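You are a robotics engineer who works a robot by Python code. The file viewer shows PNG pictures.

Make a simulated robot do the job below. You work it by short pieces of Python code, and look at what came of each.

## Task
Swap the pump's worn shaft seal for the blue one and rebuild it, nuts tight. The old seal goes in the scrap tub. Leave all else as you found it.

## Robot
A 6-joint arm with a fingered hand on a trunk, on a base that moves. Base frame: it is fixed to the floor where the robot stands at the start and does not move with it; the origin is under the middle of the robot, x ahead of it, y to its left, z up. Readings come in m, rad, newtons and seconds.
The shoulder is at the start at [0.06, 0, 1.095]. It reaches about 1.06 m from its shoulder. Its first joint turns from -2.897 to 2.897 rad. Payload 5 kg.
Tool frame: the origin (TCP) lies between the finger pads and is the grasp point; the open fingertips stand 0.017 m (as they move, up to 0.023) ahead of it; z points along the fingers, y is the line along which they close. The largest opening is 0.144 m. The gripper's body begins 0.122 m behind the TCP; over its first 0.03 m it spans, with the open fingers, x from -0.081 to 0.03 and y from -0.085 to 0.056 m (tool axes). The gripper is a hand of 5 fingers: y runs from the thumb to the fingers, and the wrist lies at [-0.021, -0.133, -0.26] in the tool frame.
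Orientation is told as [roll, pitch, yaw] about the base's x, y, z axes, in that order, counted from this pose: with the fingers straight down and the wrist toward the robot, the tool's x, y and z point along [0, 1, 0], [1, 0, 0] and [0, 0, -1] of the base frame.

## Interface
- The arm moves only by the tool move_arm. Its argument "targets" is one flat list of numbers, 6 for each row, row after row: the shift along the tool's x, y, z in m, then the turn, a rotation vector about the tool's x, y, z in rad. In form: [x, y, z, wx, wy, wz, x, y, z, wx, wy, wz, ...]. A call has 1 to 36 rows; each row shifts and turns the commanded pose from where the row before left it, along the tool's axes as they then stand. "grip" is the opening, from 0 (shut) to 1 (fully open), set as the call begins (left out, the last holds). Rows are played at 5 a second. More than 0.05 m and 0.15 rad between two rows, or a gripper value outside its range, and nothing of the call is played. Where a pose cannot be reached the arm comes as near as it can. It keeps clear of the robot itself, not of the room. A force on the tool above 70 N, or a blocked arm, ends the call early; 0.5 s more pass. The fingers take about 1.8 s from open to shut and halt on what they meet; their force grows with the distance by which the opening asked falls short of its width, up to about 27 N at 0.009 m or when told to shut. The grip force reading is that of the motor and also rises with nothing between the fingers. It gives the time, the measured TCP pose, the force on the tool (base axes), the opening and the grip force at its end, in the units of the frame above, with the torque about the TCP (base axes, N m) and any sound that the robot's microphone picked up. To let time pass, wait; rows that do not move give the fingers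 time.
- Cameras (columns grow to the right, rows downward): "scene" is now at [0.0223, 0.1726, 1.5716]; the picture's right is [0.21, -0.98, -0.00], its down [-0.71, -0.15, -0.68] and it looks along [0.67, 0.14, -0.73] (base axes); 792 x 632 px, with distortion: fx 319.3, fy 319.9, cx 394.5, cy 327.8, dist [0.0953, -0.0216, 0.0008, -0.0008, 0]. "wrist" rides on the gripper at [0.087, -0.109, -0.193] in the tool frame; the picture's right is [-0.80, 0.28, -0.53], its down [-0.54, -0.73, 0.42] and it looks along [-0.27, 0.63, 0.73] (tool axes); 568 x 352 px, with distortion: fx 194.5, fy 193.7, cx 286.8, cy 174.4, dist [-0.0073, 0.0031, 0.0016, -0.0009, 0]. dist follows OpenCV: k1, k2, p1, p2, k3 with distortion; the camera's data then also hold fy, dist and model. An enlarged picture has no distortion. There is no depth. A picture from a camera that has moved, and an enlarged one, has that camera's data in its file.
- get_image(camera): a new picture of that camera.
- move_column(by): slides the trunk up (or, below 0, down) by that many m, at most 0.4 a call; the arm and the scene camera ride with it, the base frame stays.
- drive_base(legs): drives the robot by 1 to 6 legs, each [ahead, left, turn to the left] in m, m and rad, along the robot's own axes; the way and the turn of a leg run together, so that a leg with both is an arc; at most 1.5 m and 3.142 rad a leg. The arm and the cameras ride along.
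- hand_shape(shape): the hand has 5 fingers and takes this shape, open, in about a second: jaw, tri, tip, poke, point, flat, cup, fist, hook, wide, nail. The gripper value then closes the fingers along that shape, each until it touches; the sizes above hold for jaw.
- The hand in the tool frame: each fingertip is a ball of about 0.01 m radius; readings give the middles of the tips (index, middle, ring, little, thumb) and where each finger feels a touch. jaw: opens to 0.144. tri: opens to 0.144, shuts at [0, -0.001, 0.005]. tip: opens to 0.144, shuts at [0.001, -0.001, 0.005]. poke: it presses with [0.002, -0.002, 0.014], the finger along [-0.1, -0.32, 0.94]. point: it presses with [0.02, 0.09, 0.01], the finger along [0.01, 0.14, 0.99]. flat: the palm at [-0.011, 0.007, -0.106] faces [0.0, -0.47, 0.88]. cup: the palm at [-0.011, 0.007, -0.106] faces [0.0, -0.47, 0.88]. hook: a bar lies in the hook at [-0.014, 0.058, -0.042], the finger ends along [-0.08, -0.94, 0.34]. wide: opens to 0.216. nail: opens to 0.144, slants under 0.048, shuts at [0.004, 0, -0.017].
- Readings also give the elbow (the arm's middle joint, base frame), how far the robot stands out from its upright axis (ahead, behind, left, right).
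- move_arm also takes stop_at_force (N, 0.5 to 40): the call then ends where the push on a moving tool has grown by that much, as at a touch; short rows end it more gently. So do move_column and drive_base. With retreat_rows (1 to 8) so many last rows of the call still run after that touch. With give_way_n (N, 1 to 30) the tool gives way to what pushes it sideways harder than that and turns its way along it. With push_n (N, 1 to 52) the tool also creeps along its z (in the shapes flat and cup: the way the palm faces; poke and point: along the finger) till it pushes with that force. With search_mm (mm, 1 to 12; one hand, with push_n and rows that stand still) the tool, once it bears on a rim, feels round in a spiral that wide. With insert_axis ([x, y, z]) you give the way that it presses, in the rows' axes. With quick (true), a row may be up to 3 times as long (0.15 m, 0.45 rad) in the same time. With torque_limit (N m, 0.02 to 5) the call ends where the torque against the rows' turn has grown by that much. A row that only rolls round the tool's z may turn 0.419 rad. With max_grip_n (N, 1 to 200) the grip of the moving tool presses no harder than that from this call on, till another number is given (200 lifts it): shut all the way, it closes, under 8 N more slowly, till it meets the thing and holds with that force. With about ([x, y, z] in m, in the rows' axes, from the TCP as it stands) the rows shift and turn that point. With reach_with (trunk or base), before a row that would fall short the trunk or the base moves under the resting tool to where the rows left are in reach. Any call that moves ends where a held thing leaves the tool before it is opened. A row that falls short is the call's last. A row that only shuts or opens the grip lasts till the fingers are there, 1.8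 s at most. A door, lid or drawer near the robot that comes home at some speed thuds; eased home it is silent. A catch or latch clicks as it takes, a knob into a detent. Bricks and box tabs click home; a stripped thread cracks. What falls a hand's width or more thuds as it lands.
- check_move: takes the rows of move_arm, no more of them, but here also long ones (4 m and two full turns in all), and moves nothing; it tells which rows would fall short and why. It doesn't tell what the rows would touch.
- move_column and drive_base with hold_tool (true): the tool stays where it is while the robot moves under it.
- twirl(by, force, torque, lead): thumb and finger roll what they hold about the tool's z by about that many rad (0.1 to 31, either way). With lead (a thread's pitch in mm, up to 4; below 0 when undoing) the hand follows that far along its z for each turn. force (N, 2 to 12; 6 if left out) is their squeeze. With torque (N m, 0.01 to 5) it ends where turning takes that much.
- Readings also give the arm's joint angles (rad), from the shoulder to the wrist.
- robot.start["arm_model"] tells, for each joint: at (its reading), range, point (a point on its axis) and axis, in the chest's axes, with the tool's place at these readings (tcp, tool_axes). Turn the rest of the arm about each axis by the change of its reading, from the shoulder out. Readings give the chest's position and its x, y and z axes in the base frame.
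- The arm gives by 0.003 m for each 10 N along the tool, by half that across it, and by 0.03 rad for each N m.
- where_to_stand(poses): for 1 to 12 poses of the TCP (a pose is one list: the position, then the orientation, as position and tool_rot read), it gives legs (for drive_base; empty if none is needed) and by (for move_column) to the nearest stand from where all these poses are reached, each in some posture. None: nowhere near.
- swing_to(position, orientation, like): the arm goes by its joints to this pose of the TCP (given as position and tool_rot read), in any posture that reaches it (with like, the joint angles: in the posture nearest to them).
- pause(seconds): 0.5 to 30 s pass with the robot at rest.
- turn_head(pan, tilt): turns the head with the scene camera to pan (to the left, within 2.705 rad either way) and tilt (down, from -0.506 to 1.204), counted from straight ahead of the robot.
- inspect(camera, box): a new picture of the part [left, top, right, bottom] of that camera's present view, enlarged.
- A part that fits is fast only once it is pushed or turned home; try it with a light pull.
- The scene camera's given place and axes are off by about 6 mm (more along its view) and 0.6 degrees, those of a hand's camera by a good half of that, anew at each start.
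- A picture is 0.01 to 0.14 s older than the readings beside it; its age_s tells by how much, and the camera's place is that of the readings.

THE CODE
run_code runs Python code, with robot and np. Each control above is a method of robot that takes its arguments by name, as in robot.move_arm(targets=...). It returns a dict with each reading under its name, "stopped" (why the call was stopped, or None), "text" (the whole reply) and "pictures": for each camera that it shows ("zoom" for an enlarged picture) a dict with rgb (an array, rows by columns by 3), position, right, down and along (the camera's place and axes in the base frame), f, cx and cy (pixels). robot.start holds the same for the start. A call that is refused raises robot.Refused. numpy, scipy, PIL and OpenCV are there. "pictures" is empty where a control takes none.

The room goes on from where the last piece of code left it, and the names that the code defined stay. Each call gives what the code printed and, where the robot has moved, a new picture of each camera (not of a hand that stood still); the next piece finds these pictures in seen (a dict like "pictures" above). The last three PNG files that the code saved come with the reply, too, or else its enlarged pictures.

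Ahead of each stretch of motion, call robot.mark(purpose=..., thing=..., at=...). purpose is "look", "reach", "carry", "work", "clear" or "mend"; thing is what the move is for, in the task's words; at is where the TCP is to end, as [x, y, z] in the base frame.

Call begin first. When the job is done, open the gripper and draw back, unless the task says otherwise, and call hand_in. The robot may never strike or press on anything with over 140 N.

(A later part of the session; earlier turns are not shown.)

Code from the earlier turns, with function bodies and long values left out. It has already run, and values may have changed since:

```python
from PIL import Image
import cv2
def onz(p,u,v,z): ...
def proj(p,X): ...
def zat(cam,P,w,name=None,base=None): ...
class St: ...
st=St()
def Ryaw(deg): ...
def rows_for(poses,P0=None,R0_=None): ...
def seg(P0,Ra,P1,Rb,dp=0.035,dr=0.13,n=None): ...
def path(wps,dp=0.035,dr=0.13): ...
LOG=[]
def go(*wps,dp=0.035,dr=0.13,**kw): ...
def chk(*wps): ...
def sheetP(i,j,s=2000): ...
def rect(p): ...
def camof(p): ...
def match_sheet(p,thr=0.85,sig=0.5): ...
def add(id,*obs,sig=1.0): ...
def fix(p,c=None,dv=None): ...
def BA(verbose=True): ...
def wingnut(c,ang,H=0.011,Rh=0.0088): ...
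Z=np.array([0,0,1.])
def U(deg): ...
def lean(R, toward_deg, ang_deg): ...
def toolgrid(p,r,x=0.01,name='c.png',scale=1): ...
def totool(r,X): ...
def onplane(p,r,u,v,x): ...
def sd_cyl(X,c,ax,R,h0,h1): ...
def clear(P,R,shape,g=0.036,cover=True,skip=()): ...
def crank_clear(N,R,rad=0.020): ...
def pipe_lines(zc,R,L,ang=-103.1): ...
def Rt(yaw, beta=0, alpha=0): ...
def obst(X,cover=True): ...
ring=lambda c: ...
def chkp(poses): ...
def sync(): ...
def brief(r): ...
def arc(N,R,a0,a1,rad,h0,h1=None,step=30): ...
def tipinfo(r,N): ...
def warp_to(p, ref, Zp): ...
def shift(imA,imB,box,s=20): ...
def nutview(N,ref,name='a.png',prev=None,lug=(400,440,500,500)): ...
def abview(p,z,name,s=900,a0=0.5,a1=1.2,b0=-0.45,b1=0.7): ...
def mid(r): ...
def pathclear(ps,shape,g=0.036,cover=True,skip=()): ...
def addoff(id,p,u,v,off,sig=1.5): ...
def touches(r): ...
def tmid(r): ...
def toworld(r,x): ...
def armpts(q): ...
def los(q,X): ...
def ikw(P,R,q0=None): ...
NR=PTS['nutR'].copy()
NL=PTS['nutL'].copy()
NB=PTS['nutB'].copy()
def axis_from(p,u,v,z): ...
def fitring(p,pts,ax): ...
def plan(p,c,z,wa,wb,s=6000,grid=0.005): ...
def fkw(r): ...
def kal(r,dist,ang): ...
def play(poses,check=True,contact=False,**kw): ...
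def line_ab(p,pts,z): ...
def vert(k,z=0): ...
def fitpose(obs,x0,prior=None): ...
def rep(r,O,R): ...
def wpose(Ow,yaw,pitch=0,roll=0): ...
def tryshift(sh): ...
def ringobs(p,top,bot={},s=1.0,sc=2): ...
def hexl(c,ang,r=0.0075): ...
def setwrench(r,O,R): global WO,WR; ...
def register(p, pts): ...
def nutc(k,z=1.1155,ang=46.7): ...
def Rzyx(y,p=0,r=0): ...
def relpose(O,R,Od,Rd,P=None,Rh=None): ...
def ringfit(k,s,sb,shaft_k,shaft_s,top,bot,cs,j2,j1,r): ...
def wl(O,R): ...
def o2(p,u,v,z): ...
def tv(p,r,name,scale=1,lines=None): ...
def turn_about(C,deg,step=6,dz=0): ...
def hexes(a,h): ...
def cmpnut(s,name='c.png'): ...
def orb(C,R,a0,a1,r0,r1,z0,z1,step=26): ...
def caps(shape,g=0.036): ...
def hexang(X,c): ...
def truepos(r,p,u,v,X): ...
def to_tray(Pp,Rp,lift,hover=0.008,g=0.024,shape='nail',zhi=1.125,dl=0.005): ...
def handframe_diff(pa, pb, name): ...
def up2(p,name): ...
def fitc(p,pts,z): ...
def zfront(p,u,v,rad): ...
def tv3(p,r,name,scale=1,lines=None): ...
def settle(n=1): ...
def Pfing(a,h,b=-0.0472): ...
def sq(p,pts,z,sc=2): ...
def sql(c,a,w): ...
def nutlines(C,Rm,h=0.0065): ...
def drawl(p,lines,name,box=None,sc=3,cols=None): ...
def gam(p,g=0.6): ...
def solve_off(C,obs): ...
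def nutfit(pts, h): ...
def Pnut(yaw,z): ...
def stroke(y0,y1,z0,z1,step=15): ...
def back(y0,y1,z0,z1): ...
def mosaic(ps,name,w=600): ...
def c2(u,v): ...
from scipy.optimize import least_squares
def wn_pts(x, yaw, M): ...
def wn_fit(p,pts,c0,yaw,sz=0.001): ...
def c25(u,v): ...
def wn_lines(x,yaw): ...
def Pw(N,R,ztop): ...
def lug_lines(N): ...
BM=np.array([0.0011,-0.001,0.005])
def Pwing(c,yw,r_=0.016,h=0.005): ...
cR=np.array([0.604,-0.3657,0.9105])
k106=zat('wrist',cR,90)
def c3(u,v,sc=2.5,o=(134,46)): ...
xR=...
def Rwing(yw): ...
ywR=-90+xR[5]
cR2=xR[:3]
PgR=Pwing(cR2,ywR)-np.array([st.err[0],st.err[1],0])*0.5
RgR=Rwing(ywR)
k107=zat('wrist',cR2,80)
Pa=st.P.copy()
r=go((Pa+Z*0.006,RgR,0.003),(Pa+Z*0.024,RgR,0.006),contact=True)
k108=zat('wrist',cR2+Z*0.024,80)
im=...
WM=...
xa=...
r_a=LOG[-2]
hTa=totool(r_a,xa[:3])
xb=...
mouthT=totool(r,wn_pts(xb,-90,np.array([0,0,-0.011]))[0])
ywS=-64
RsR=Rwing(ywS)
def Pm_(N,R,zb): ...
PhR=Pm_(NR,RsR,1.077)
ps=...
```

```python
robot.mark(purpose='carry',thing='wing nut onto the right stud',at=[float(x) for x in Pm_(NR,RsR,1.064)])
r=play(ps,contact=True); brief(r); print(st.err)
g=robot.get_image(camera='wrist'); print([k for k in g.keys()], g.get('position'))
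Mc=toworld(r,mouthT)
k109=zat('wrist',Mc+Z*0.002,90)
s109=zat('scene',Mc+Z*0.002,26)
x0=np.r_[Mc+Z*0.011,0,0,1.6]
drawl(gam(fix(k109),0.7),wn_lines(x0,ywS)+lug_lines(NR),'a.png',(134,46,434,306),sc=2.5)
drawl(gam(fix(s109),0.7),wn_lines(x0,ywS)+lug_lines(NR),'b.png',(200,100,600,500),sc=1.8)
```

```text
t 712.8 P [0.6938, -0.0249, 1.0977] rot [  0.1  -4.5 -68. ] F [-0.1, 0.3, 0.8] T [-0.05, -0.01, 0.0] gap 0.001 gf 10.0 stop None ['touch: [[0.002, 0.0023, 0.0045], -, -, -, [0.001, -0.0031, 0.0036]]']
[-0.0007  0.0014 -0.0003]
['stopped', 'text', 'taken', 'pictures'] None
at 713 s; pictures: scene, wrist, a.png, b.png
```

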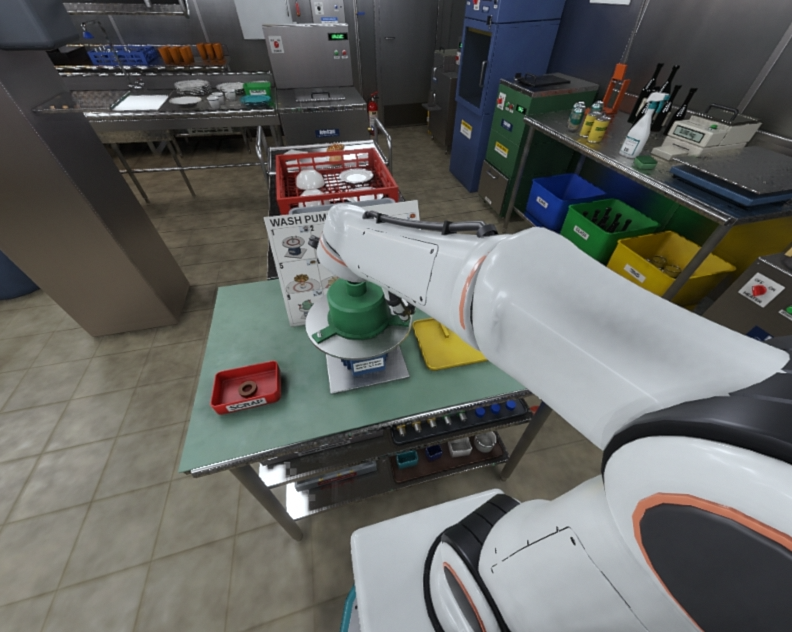

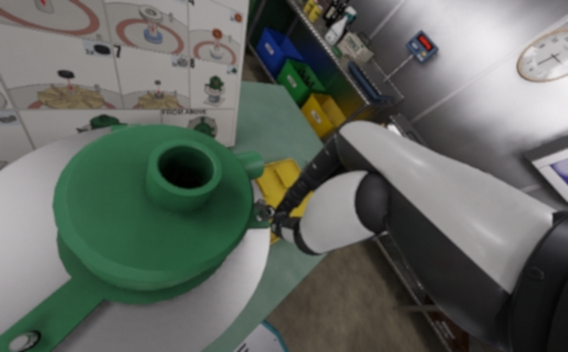

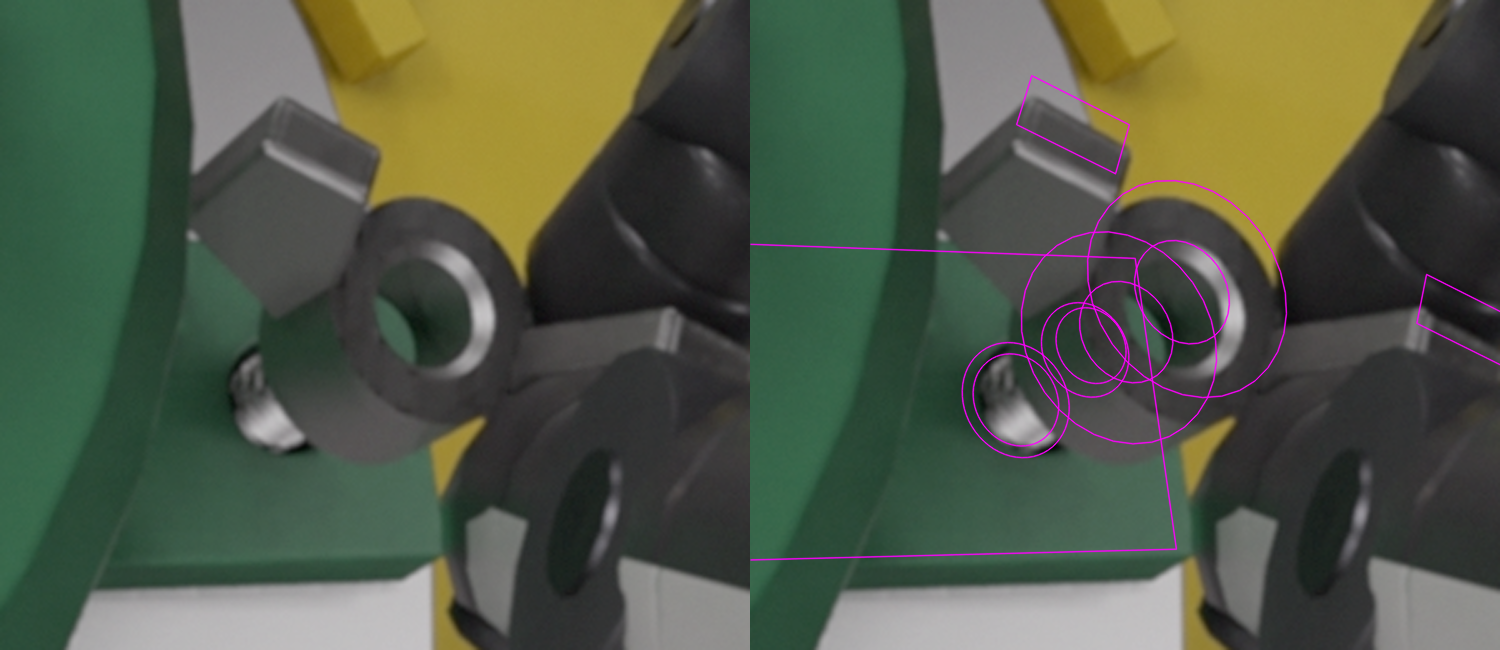

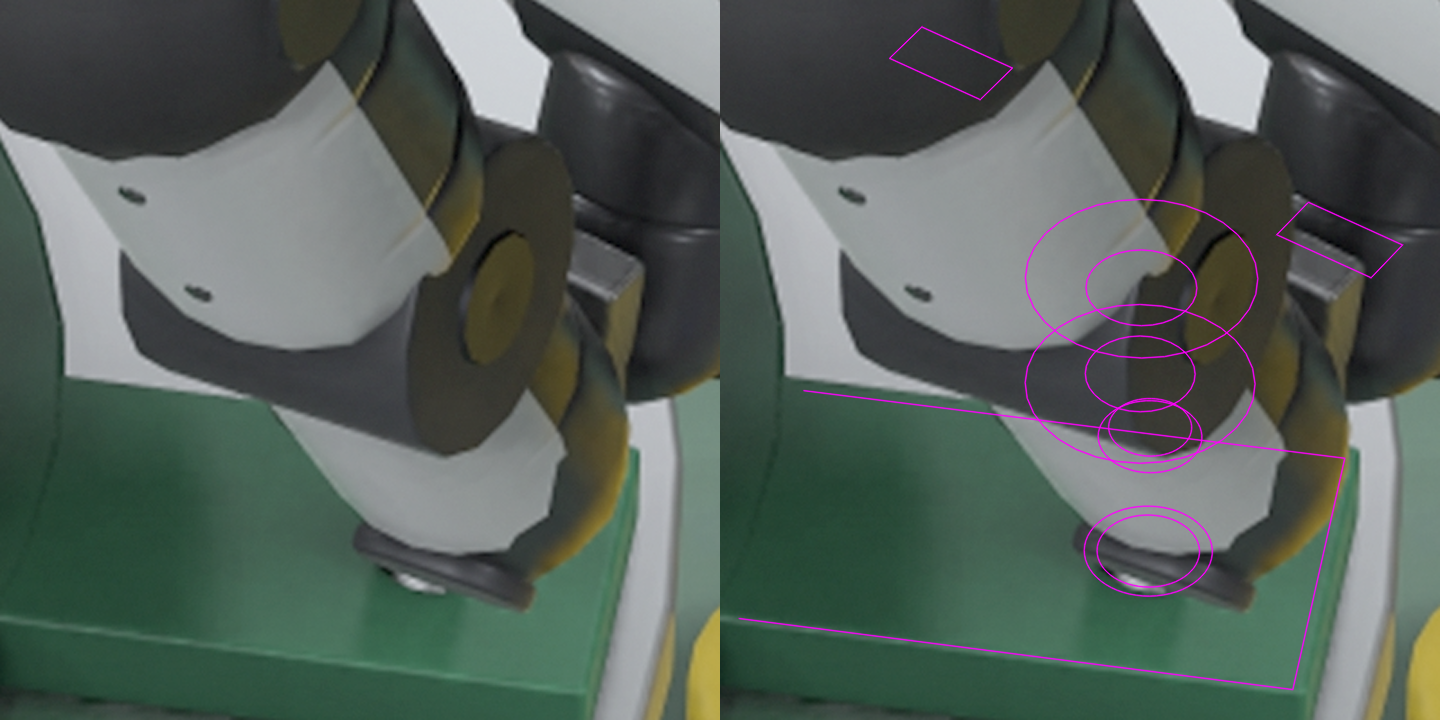

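```python
def wn_fit2(obs,c0,yaw,sz=0.001):
    def f(x):
        out=[]
        for p,pts,off,sg in obs:
            idx=[i for i,q in enumerate(pts) if q is not None]; uv=np.array([pts[i] for i in idx],float)-np.array(off)
            out+=list(((proj(p,wn_pts(x,yaw,WM[idx]))-uv)/sg).ravel())
        return np.r_[out,(x[2]-c0[2])/sz,x[3:]/5]
    s=least_squares(f,np.r_[c0,0,0,0],x_scale=[.001]*3+[1]*3); x=s.x
    m=wn_pts(x,yaw,np.array([0,0,-0.011]))[0]
    print('hub top',x[:3].round(4),'tilt',x[3:].round(1),'mouth',m.round(4),'res',s.fun[:-4].round(1)); return x,m
ow=(fix(k109),[c3(280,96),c3(381,150),c3(365,204),c3(263,147),c3(673,308),c3(660,351),None,None,c3(434,310)],(9/2.5,3/2.5),1.2)
cs=lambda u,v: c3(u,v,1.8,(200,100))
os_=(fix(s109),[None]*6+[cs(642,265),cs(610,300)],(-3/1.8,2/1.8),2.0)
for obs in ([ow],[ow,os_]):
    x,m=wn_fit2(obs,Mc+Z*0.011,ywS); print('mouth-stud mm',((m-NR)[:2]*1000).round(2))
```

```text
hub top [ 0.7104 -0.0186  1.0877] tilt [-1.4  1.3  1. ] mouth [ 0.7107 -0.0187  1.0767] res [ 0.5  0.8 -0.9 -0.1 -0.6 -1.5  0.6  0.4  0.  -0.9  0.6  1.4 -0.2 -0.1]
mouth-stud mm [-0.63  3.28]
hub top [ 0.7106 -0.0176  1.0888] tilt [-1.8  1.9  1. ] mouth [ 0.7111 -0.0177  1.0778] res [ 0.4  0.5 -0.9 -0.2 -0.8 -1.4  0.4  0.3  0.  -0.3  0.6  2.1 -0.8 -0.2  0.7 -0.3  0.6 -0.5]
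mouth-stud mm [-0.29  4.22]
at 713 s; pictures: none, as the robot has not moved
```

```python
r=go((st.P+np.array([0.0004,-0.0035,-0.0035]),RsR,0.002),contact=True); brief(r); print(st.err)
Mc2=np.r_[NR[:2],1.0737]
k110=zat('wrist',Mc2+Z*0.002,90)
s110=zat('scene',Mc2+Z*0.002,26)
x0=np.r_[Mc2+Z*0.011+np.array([-0.0003,0.0001,0]),-1.6,1.6,1.0]
drawl(gam(fix(k110),0.7),wn_lines(x0,ywS)+lug_lines(NR),'a.png',(134,46,434,306),sc=2.5)
drawl(gam(fix(s110),0.7),wn_lines(x0,ywS)+lug_lines(NR),'b.png',(200,100,600,500),sc=1.8)
```

```text
t 713.7 P [0.6944, -0.0295, 1.0931] rot [  0.1  -4.4 -68. ] F [0.4, -0.2, 0.0] T [-0.04, 0.0, -0.06] gap 0.001 gf 10.0 stop None ['touch: [[0.0013, 0.0022, 0.0053], -, -, -, [0.0011, -0.0031, 0.0036]]']
[-0.0005  0.0003 -0.0014]
at 714 s; pictures: scene, wrist, a.png, b.png
```

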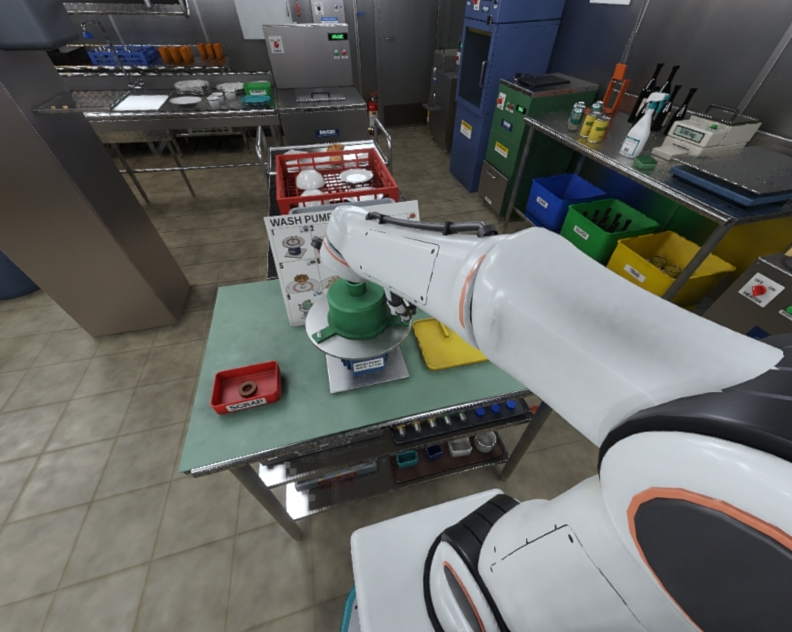

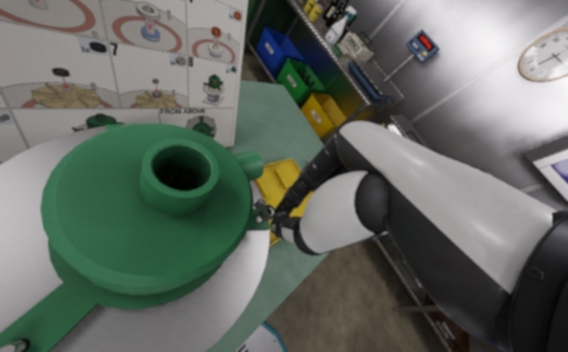

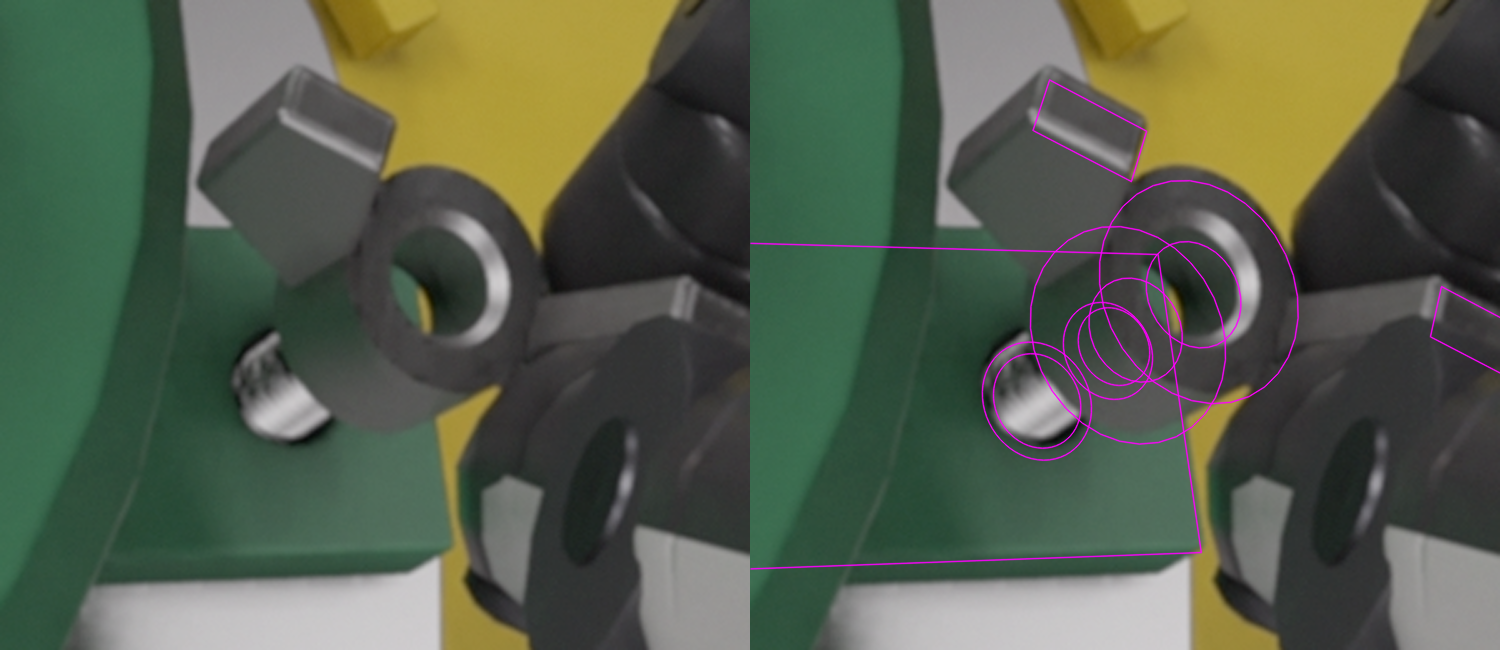

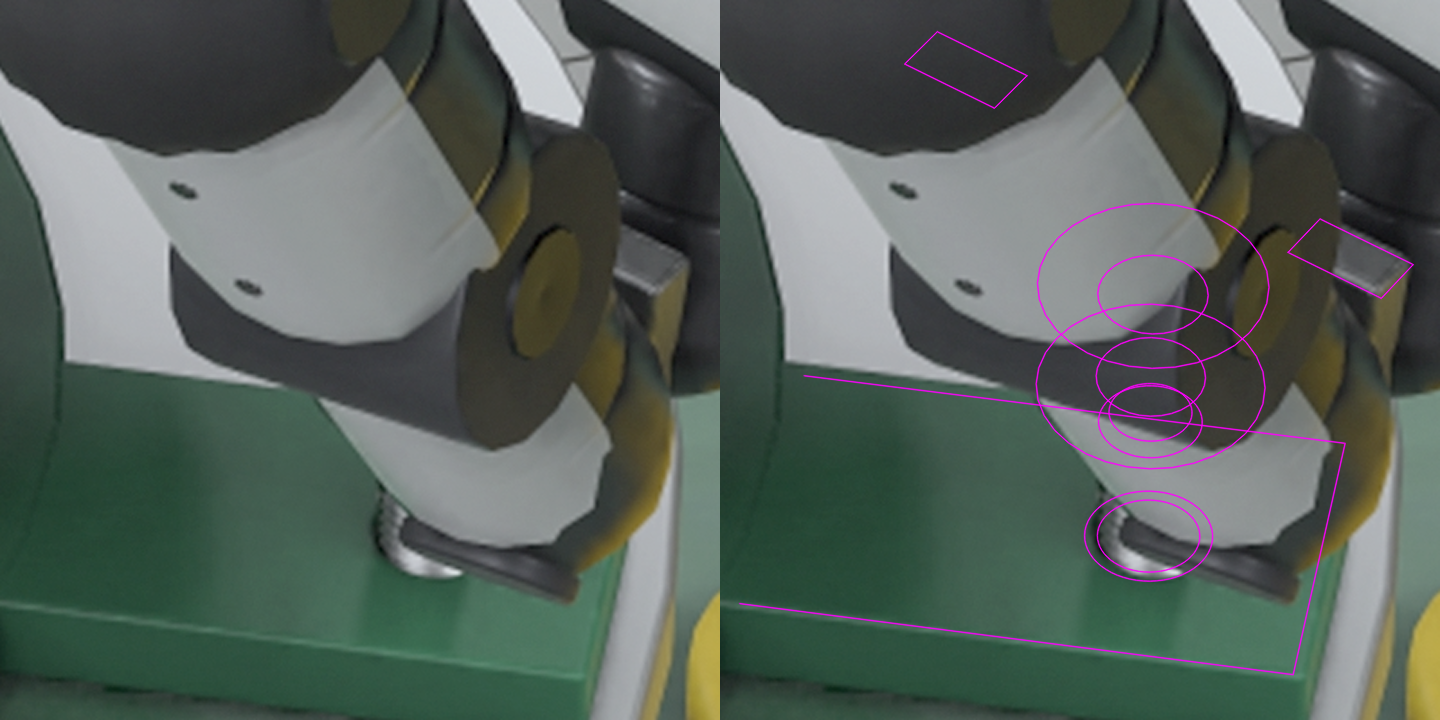

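```python
r=go((st.P+np.array([0,0.0002,-0.0095]),RsR,0.0016),contact=True,stop_at_force=2.5); brief(r); print(st.err)
Mc3=np.r_[NR[:2],1.0645]
k111=zat('wrist',Mc3+Z*0.004,90)
s111=zat('scene',Mc3+Z*0.004,26)
x0=np.r_[Mc3+Z*0.011,0,0,1.0]
drawl(gam(fix(k111),0.7),wn_lines(x0,ywS)+lug_lines(NR)[:1],'a.png',(134,46,434,306),sc=2.5)
```

```text
t 715.2 P [0.6939, -0.0281, 1.0828] rot [  0.1  -4.5 -68. ] F [0.0, 0.5, -0.5] T [-0.02, 0.02, 0.01] gap 0.001 gf 10.1 stop None ['touch: [[0.0015, 0.0031, 0.0047], -, -, -, [0.0008, -0.0025, 0.0045]]']
[-0.001   0.0015 -0.0022]
at 715 s; pictures: scene, wrist, a.png
```

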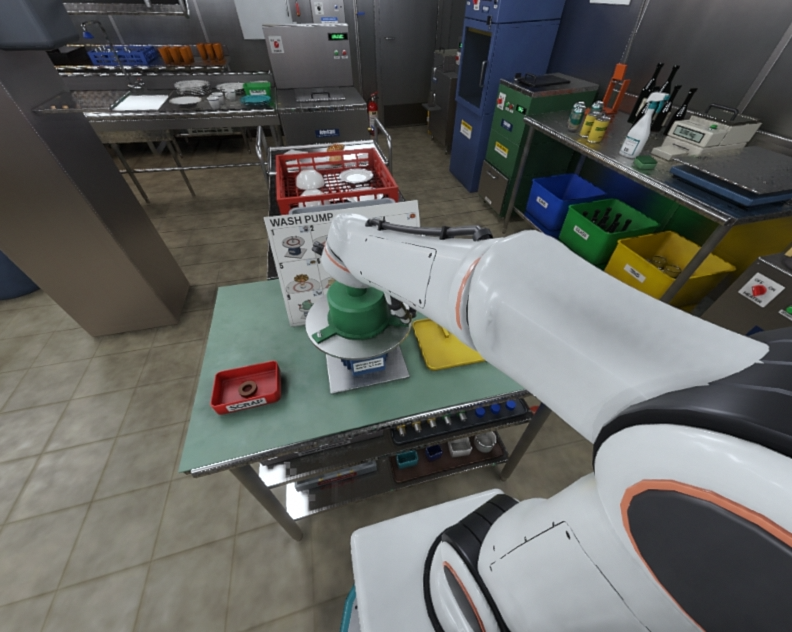

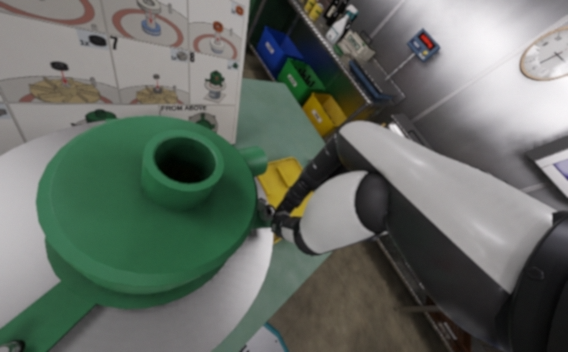

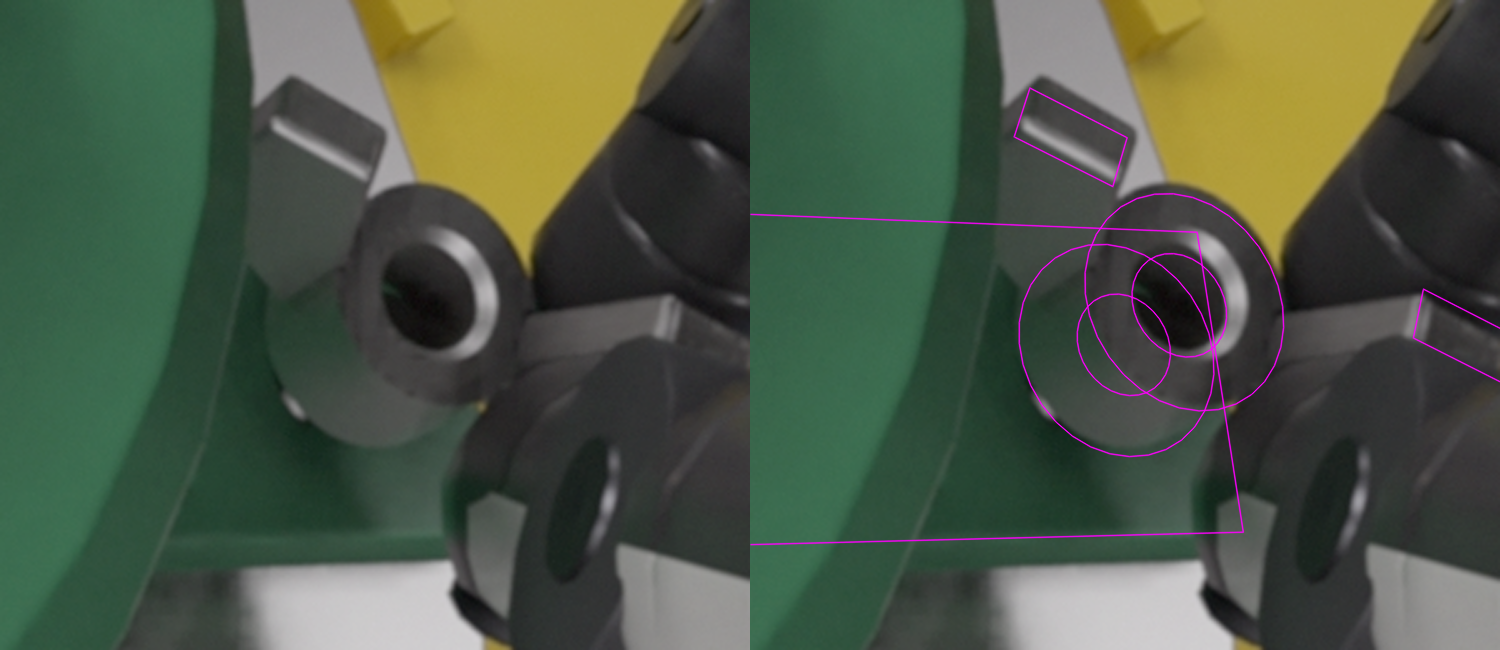

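```python
robot.mark(purpose='clear',thing='wing nut on the right stud',at=[float(x) for x in st.P+Z*0.04])
Pa=st.P.copy(); Ra=st.R.copy()
cL=np.array([0.7095,-0.3919,0.9105]); ywL=-48.8; RgL=Rwing(ywL); PgL=Pwing(cL,ywL)
ps=[(Pa,Ra)]*3+path([(Pa+Z*0.03,Ra,0.012)])
r=play(ps,grip=0.024/0.144,contact=True); brief(r)
k112=zat('wrist',Mc3+Z*0.011,90)
robot.mark(purpose='reach',thing='second wing nut, by one wing',at=[float(x) for x in PgL])
ps=path([(Pa+np.array([-0.005,-0.07,0.05]),Rwing(-60),0.035),(PgL+np.array([0,0.07,0.11]),RgL,0.045),(PgL+Z*0.04,RgL,0.03),(PgL+Z*0.026,RgL,0.007)])
print(pathclear(ps,'tip',0.024))
r=play(ps,contact=True); brief(r); print(st.err)
k113=zat('wrist',cL,90)
drawl(gam(fix(k112),0.7),wn_lines(np.r_[NR[:2],1.074,0,0,0],ywS),'b.png',(134,46,434,306),sc=2)
drawl(gam(fix(k113),0.7),wn_lines(np.r_[cL,0,0,0],ywL),'a.png',(134,46,434,306),sc=2.5)
```

```text
t 717.8 P [0.695, -0.0286, 1.1149] rot [  0.1  -4.5 -67.8] F [-0.3, 0.4, -0.1] T [0.0, -0.04, 0.0] gap 0.0238 gf 0.1 stop None []
(0.0299, 'table')
t 722.1 P [0.6939, -0.4036, 0.9455] rot [ -0.2  -4.5 -52.5] F [0.0, -0.2, 0.1] T [0.02, 0.01, 0.02] gap 0.0238 gf 0.1 stop None []
[-0.0031 -0.     -0.0011]
at 722 s; pictures: scene, wrist, b.png, a.png
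```

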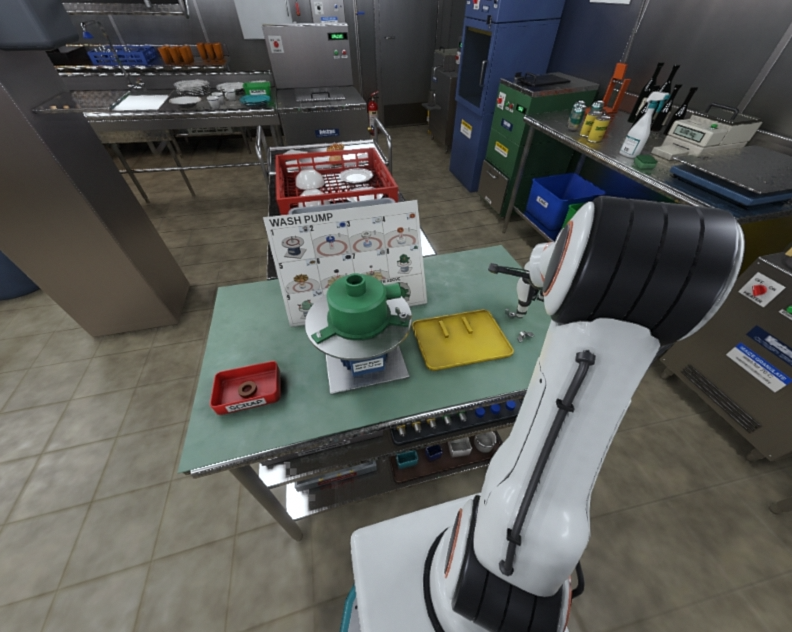

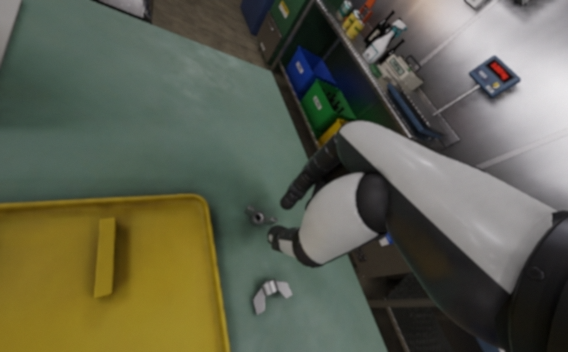

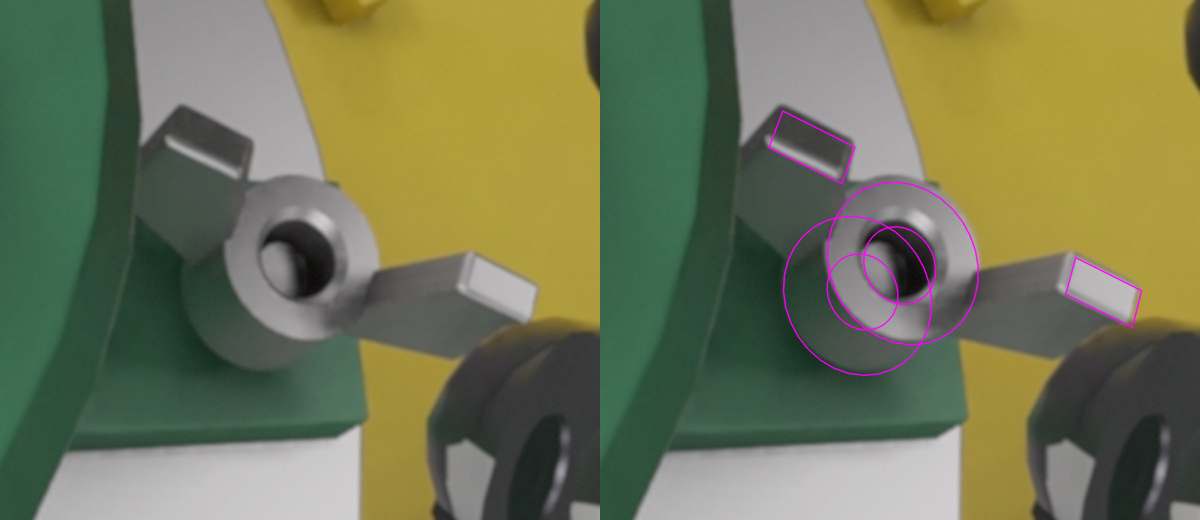

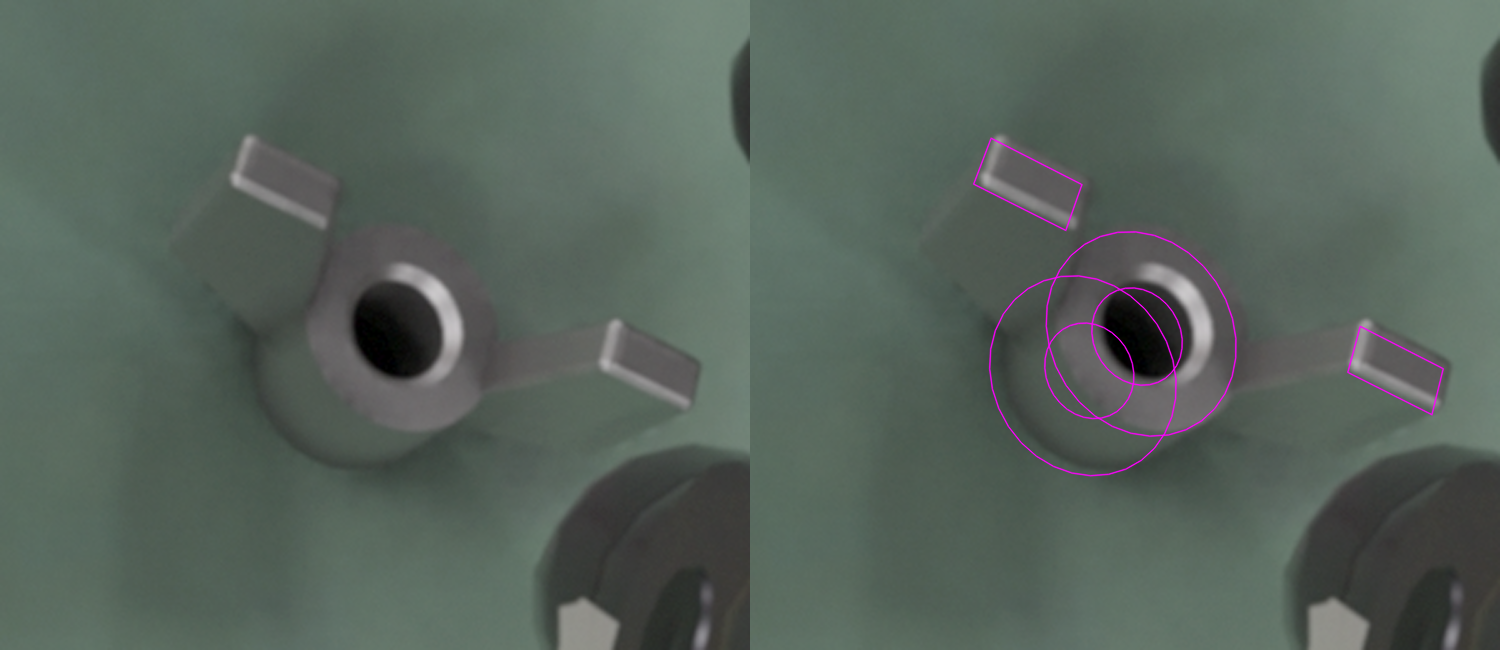

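```python
cL2=onz(fix(k113),*c3(402,328),0.9105); print(cL2)
ywL=-48; RgL=Rwing(ywL)
PgL=Pwing(cL2,ywL)-np.array([st.err[0],st.err[1],st.err[2]])*0.6
r=go((PgL+Z*0.006,RgL,0.007),(PgL,RgL,0.003),contact=True); brief(r); print(st.err,totool(r,cL2))
k114=zat('wrist',cL2,80)
drawl(gam(fix(k114),0.7),wn_lines(np.r_[cL2,0,0,0],ywL),'a.png',(134,46,434,306),sc=2.5)
print(totool(r,onz(fix(k114),*proj(fix(k114),cL2)[0],0.9105)))
```

```text
[ 0.7094 -0.3929  0.9105]
t 723.7 P [0.6981, -0.4048, 0.9196] rot [ -0.2  -4.5 -52.1] F [0.6, -1.0, 0.4] T [0.0, -0.01, 0.02] gap 0.0238 gf 0.1 stop None ['touch: [-, -, -, -, [0.005, -0.0281, 0.0177]]']
[-0.0008 -0.     -0.0016] [ 0.0163 -0.0031  0.0088]
[ 0.0163 -0.0031  0.0088]
at 724 s; pictures: scene, wrist, a.png
```

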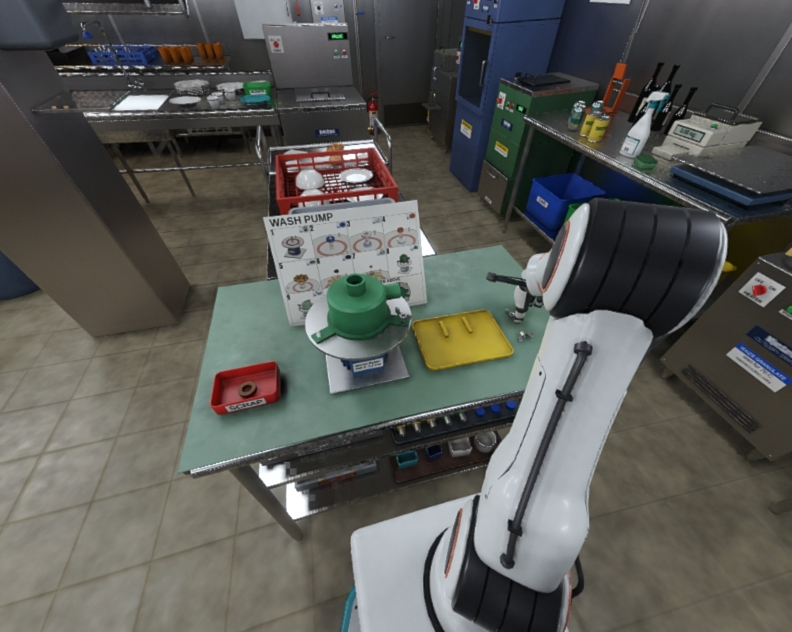

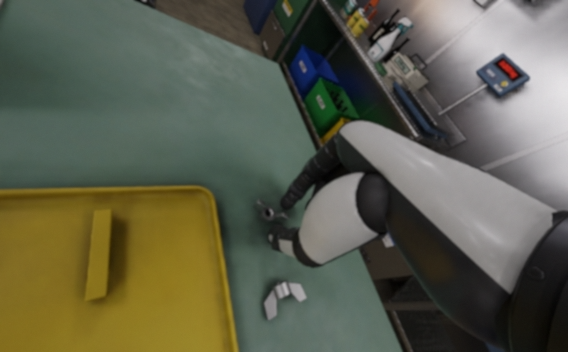

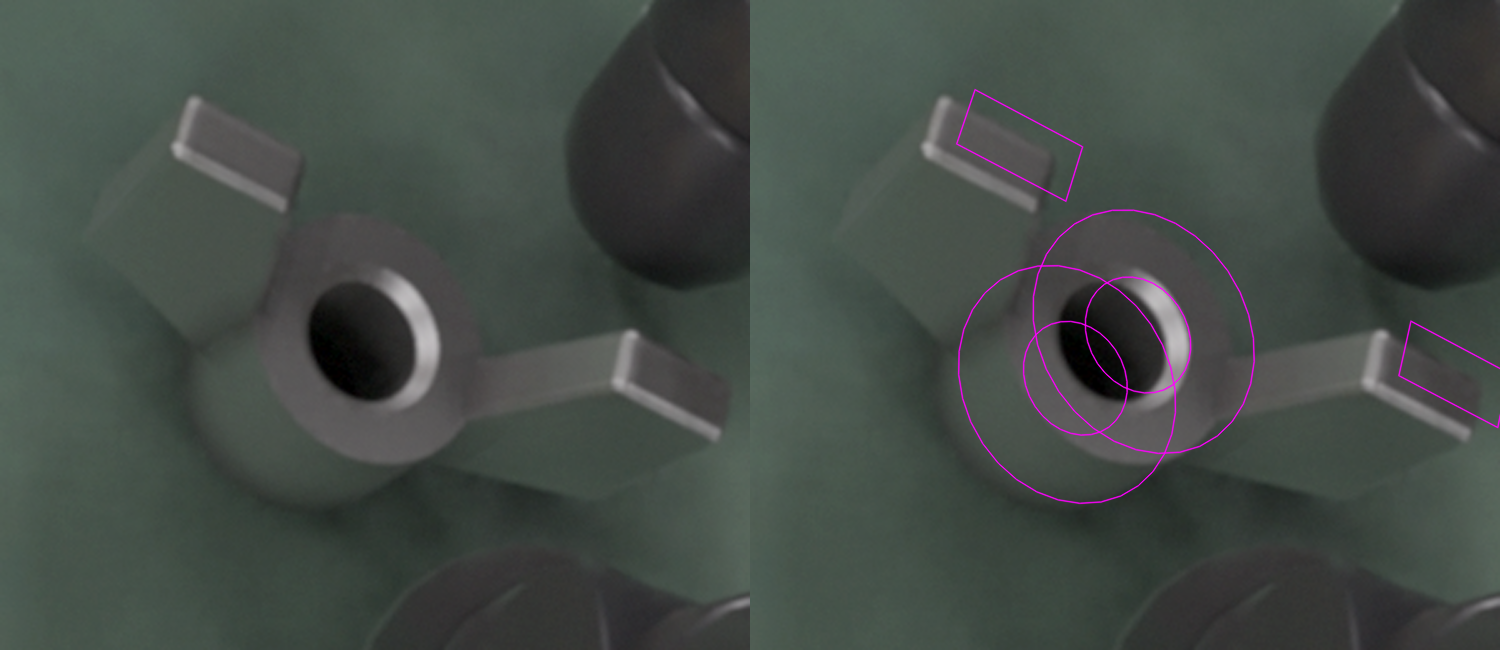

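```python
P1=st.P+RgL@np.array([0.0003,-0.0028,0])+Z*0.0012
r=play([(P1,RgL)]*7,grip=0,max_grip_n=10,contact=True); brief(r); print(r['fingertips'])
r=go((P1+Z*0.006,RgL,0.003),(P1+Z*0.024,RgL,0.009),contact=True); brief(r); print(r['fingertips'])
k115=zat('wrist',toworld(r,np.array([0.0175,0,0.0098])),80)
drawl(gam(fix(k115),0.7),wn_lines(np.r_[toworld(r,np.array([0.0175,0,0.0098])),0,0,0],ywL),'a.png',(134,46,434,306),sc=2.5)
```

```text
t 725.6 P [0.6944, -0.4021, 0.9202] rot [ -0.1  -4.5 -51.6] F [-0.5, 0.1, -0.1] T [0.0, 0.04, 0.0] gap 0.0008 gf 10.2 stop None ['mean force: [-0.09, 0.33, 0.1]', 'touch: [[0.002, -0.0009, 0.005], -, -, -, [0.0009, -0.0052, 0.0055]]']
[[0.0013, 0.0071, 0.0062], [-0.0119, -0.0059, -0.0769], [-0.0353, -0.0088, -0.0878], [-0.0521, -0.0104, -0.096], [-0.0002, -0.0142, 0.0038]]
t 727.1 P [0.6963, -0.4026, 0.945] rot [ -0.1  -4.5 -51.6] F [-0.4, -0.1, -0.4] T [-0.01, 0.01, 0.01] gap 0.0009 gf 10.1 stop None ['touch: [[0.0021, -0.0014, 0.0046], -, -, -, [0.0009, -0.0061, 0.0052]]']
[[0.0013, 0.0071, 0.0062], [-0.0114, -0.0039, -0.0824], [-0.0364, -0.007, -0.0916], [-0.0521, -0.0081, -0.1008], [-0.0002, -0.0142, 0.0038]]
at 727 s; pictures: scene, wrist, a.png
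```

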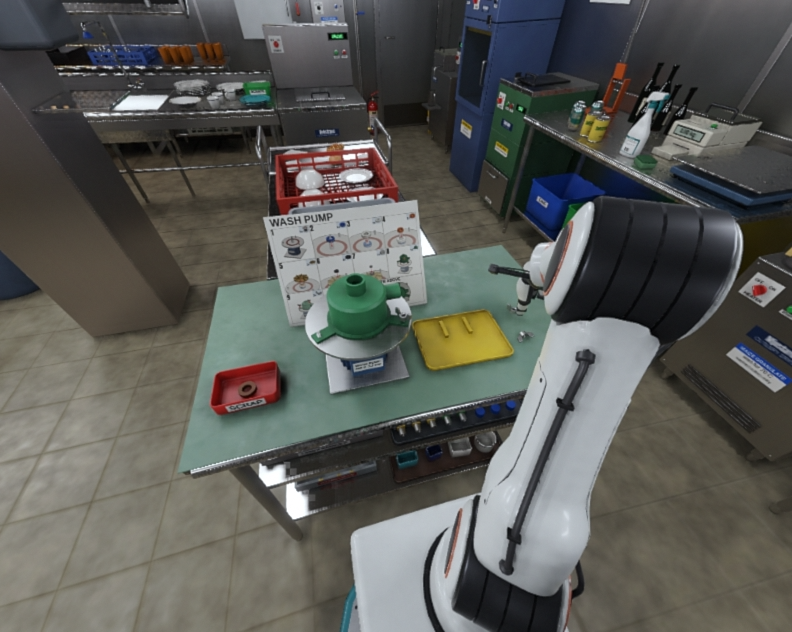

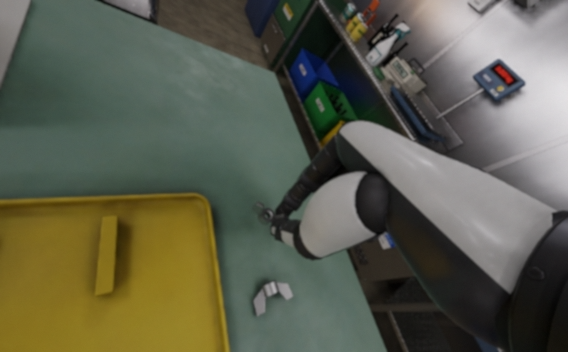

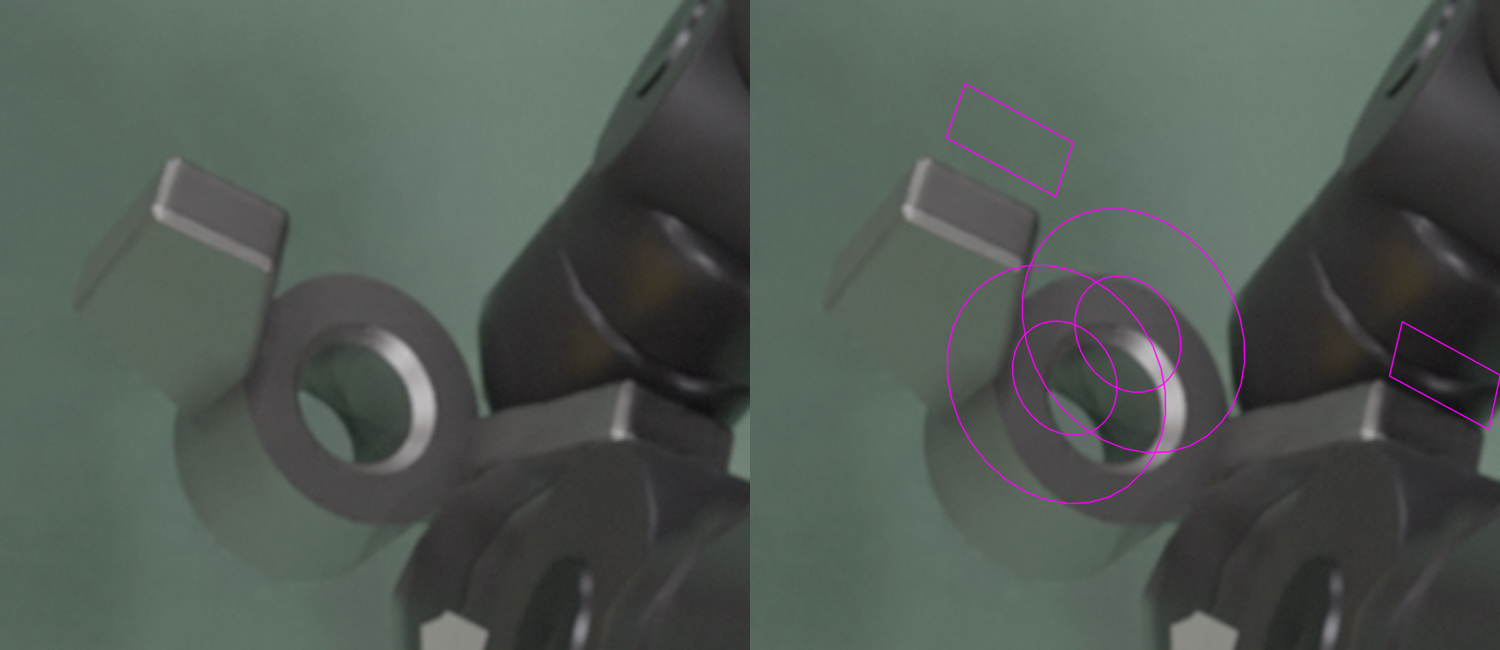

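```python
x,m=wn_fit2([(fix(k115),[c3(173,156),c3(290,214),c3(273,274),c3(152,213),c3(628,380),c3(612,437),c3(736,430),None,c3(362,399),c3(74,307)],(0,0),1.2)],toworld(r,np.array([0.0175,-0.003,0.0098])),ywL,sz=0.0004)
mouthT=totool(r,m); print(mouthT); tiltL=x[3:].copy()
ywS=-145; RsL=Rwing(ywS)
PhL=Pm_(NL,RsL,1.078)
ps=path([(st.P+np.array([-0.004,0.015,0.07]),Rwing(-50),0.03),(np.array([0.665,-0.24,1.11]),Rwing(-65),0.04),(np.array([0.63,-0.06,1.17]),Rwing(-90),0.04),(np.array([0.66,0.11,1.17]),Rwing(-120),0.04),(PhL+np.array([-0.018,0.004,0.04]),RsL,0.03),(PhL+Z*0.014,RsL,0.016),(PhL,RsL,0.005)])
print(len(ps),[clear(P,R,'tip',0.004) for P,R in ps[5:]],chkp(ps))
q=np.array(st.r['joint angles'])
for P,R in ps[::2]:
    q=ikw(P,R,q)[0]; print(np.round(q,2))
```

```text
hub top [ 0.7067 -0.3886  0.9345] tilt [ 1.  -2.7  0.8] mouth [ 0.7062 -0.3888  0.9235] res [ 0.3  1.1 -1.1 -0.  -1.  -1.5  1.2  0.6  1.3  0.4  2.7  0.  -0.4  0.4  0.7  0.2 -3.1 -1.4]
[ 0.0164 -0.0063  0.021 ]
27 [(0.1566, 'table'), (0.1677, 'pipe'), (0.1734, 'pipe'), (0.1562, 'plate'), (0.1389, 'plate'), (0.1251, 'plate'), (0.118, 'plate'), (0.1075, 'cover'), (0.0866, 'cover'), (0.0695, 'cover'), (0.0577, 'cover'), (0.0536, 'cover'), (0.0576, 'cover'), (0.049, 'cover'), (0.0451, 'cover'), (0.0466, 'cover'), (0.0518, 'cover'), (0.0432, 'cover'), (0.0349, 'cover'), (0.034, 'cover'), (0.0332, 'cover'), (0.0325, 'cover')] would fall short: row 20, 21, 22 (row 20: joint 5 at its end (1 is at the shoulder); short by 0.008 m and 0.035 rad; the last pose is in reach with the trunk moved by 0.05 m; with reach_with the robot looks for a place from which the rows are in reach)
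[ 0.63  0.31  0.    1.87 -0.2   0.28  0.09]
[ 0.62  0.22  0.    1.86 -0.27  0.39  0.12]
[ 0.51  0.05  0.    1.97 -0.59  0.53  0.5 ]
[ 0.38 -0.09  0.    2.04 -0.79  0.74  0.72]
[ 0.2  -0.21  0.    2.07 -0.97  1.03  0.91]
[-0.02 -0.26  0.    2.06 -1.14  1.41  1.07]
[-0.24 -0.26  0.    1.99 -1.29  1.8   1.17]
[-0.4  -0.12  0.    1.86 -1.38  2.13  1.28]
[-0.51  0.04  0.    1.69 -1.48  2.45  1.34]
[-0.55  0.22  0.    1.5  -1.61  2.76  1.31]
[-0.54  0.36  0.    1.36 -1.56  2.86  1.44]
[-0.53  0.46  0.    1.27 -1.49  2.86  1.55]
[-0.52  0.5   0.    1.24 -1.5   2.86  1.55]
[-0.52  0.52  0.    1.23 -1.49  2.86  1.55]
at 727 s; pictures: scene, wrist
```

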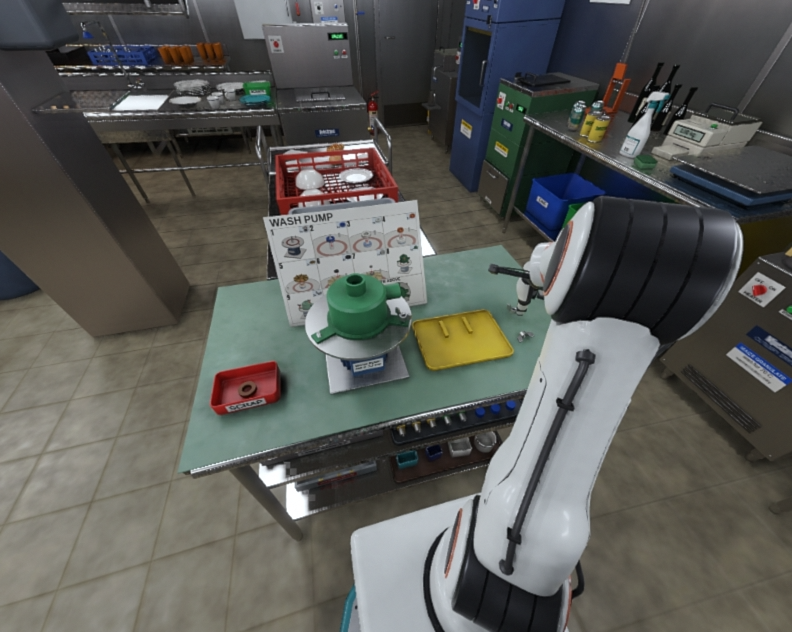

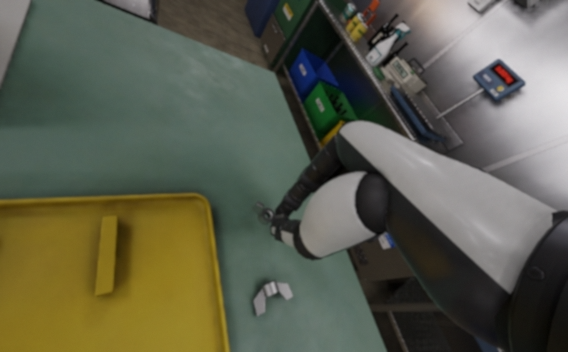

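```python
ywS=-125; RsL=Rwing(ywS)
mouthT=np.array([0.0168,-0.0055,0.021])
PhL=Pm_(NL,RsL,1.078)
ps=path([(st.P+np.array([-0.004,0.015,0.07]),Rwing(-50),0.03),(np.array([0.665,-0.24,1.11]),Rwing(-62),0.04),(np.array([0.63,-0.06,1.165]),Rwing(-84),0.04),(np.array([0.66,0.11,1.165]),Rwing(-108),0.04),(PhL+np.array([-0.018,0.004,0.04]),RsL,0.03),(PhL+Z*0.014,RsL,0.016),(PhL,RsL,0.005)])
print(len(ps),pathclear(ps[3:],'tip',0.004),chkp(ps))
robot.mark(purpose='carry',thing='second wing nut onto the left stud',at=[float(x) for x in Pm_(NL,RsL,1.064)])
r=play(ps,contact=True); brief(r); print(st.err)
Mc=toworld(r,mouthT)
k116=zat('wrist',Mc+Z*0.002,90)
s116=zat('scene',Mc+Z*0.002,26)
x0=np.r_[Mc+Z*0.011,0,0,0]
drawl(gam(fix(k116),0.7),wn_lines(x0,ywS)+lug_lines(NL),'a.png',(134,46,434,306),sc=2.5)
drawl(gam(fix(s116),0.7),wn_lines(x0,ywS)+lug_lines(NL),'b.png',(200,100,600,500),sc=1.8)
```

```text
27 (0.023, 'cover') every row is in reach
t 733.7 P [0.744, 0.1716, 1.0974] rot [  -0.1   -4.8 -128.7] F [0.5, -0.8, -0.9] T [0.01, -0.02, -0.01] gap 0.0014 gf 9.6 stop None ['touch: [[0.0016, 0.0, 0.0052], -, -, -, [0.0008, -0.005, 0.0038]]']
[ 0.0026 -0.0005 -0.002 ]
at 734 s; pictures: scene, wrist, a.png, b.png
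```

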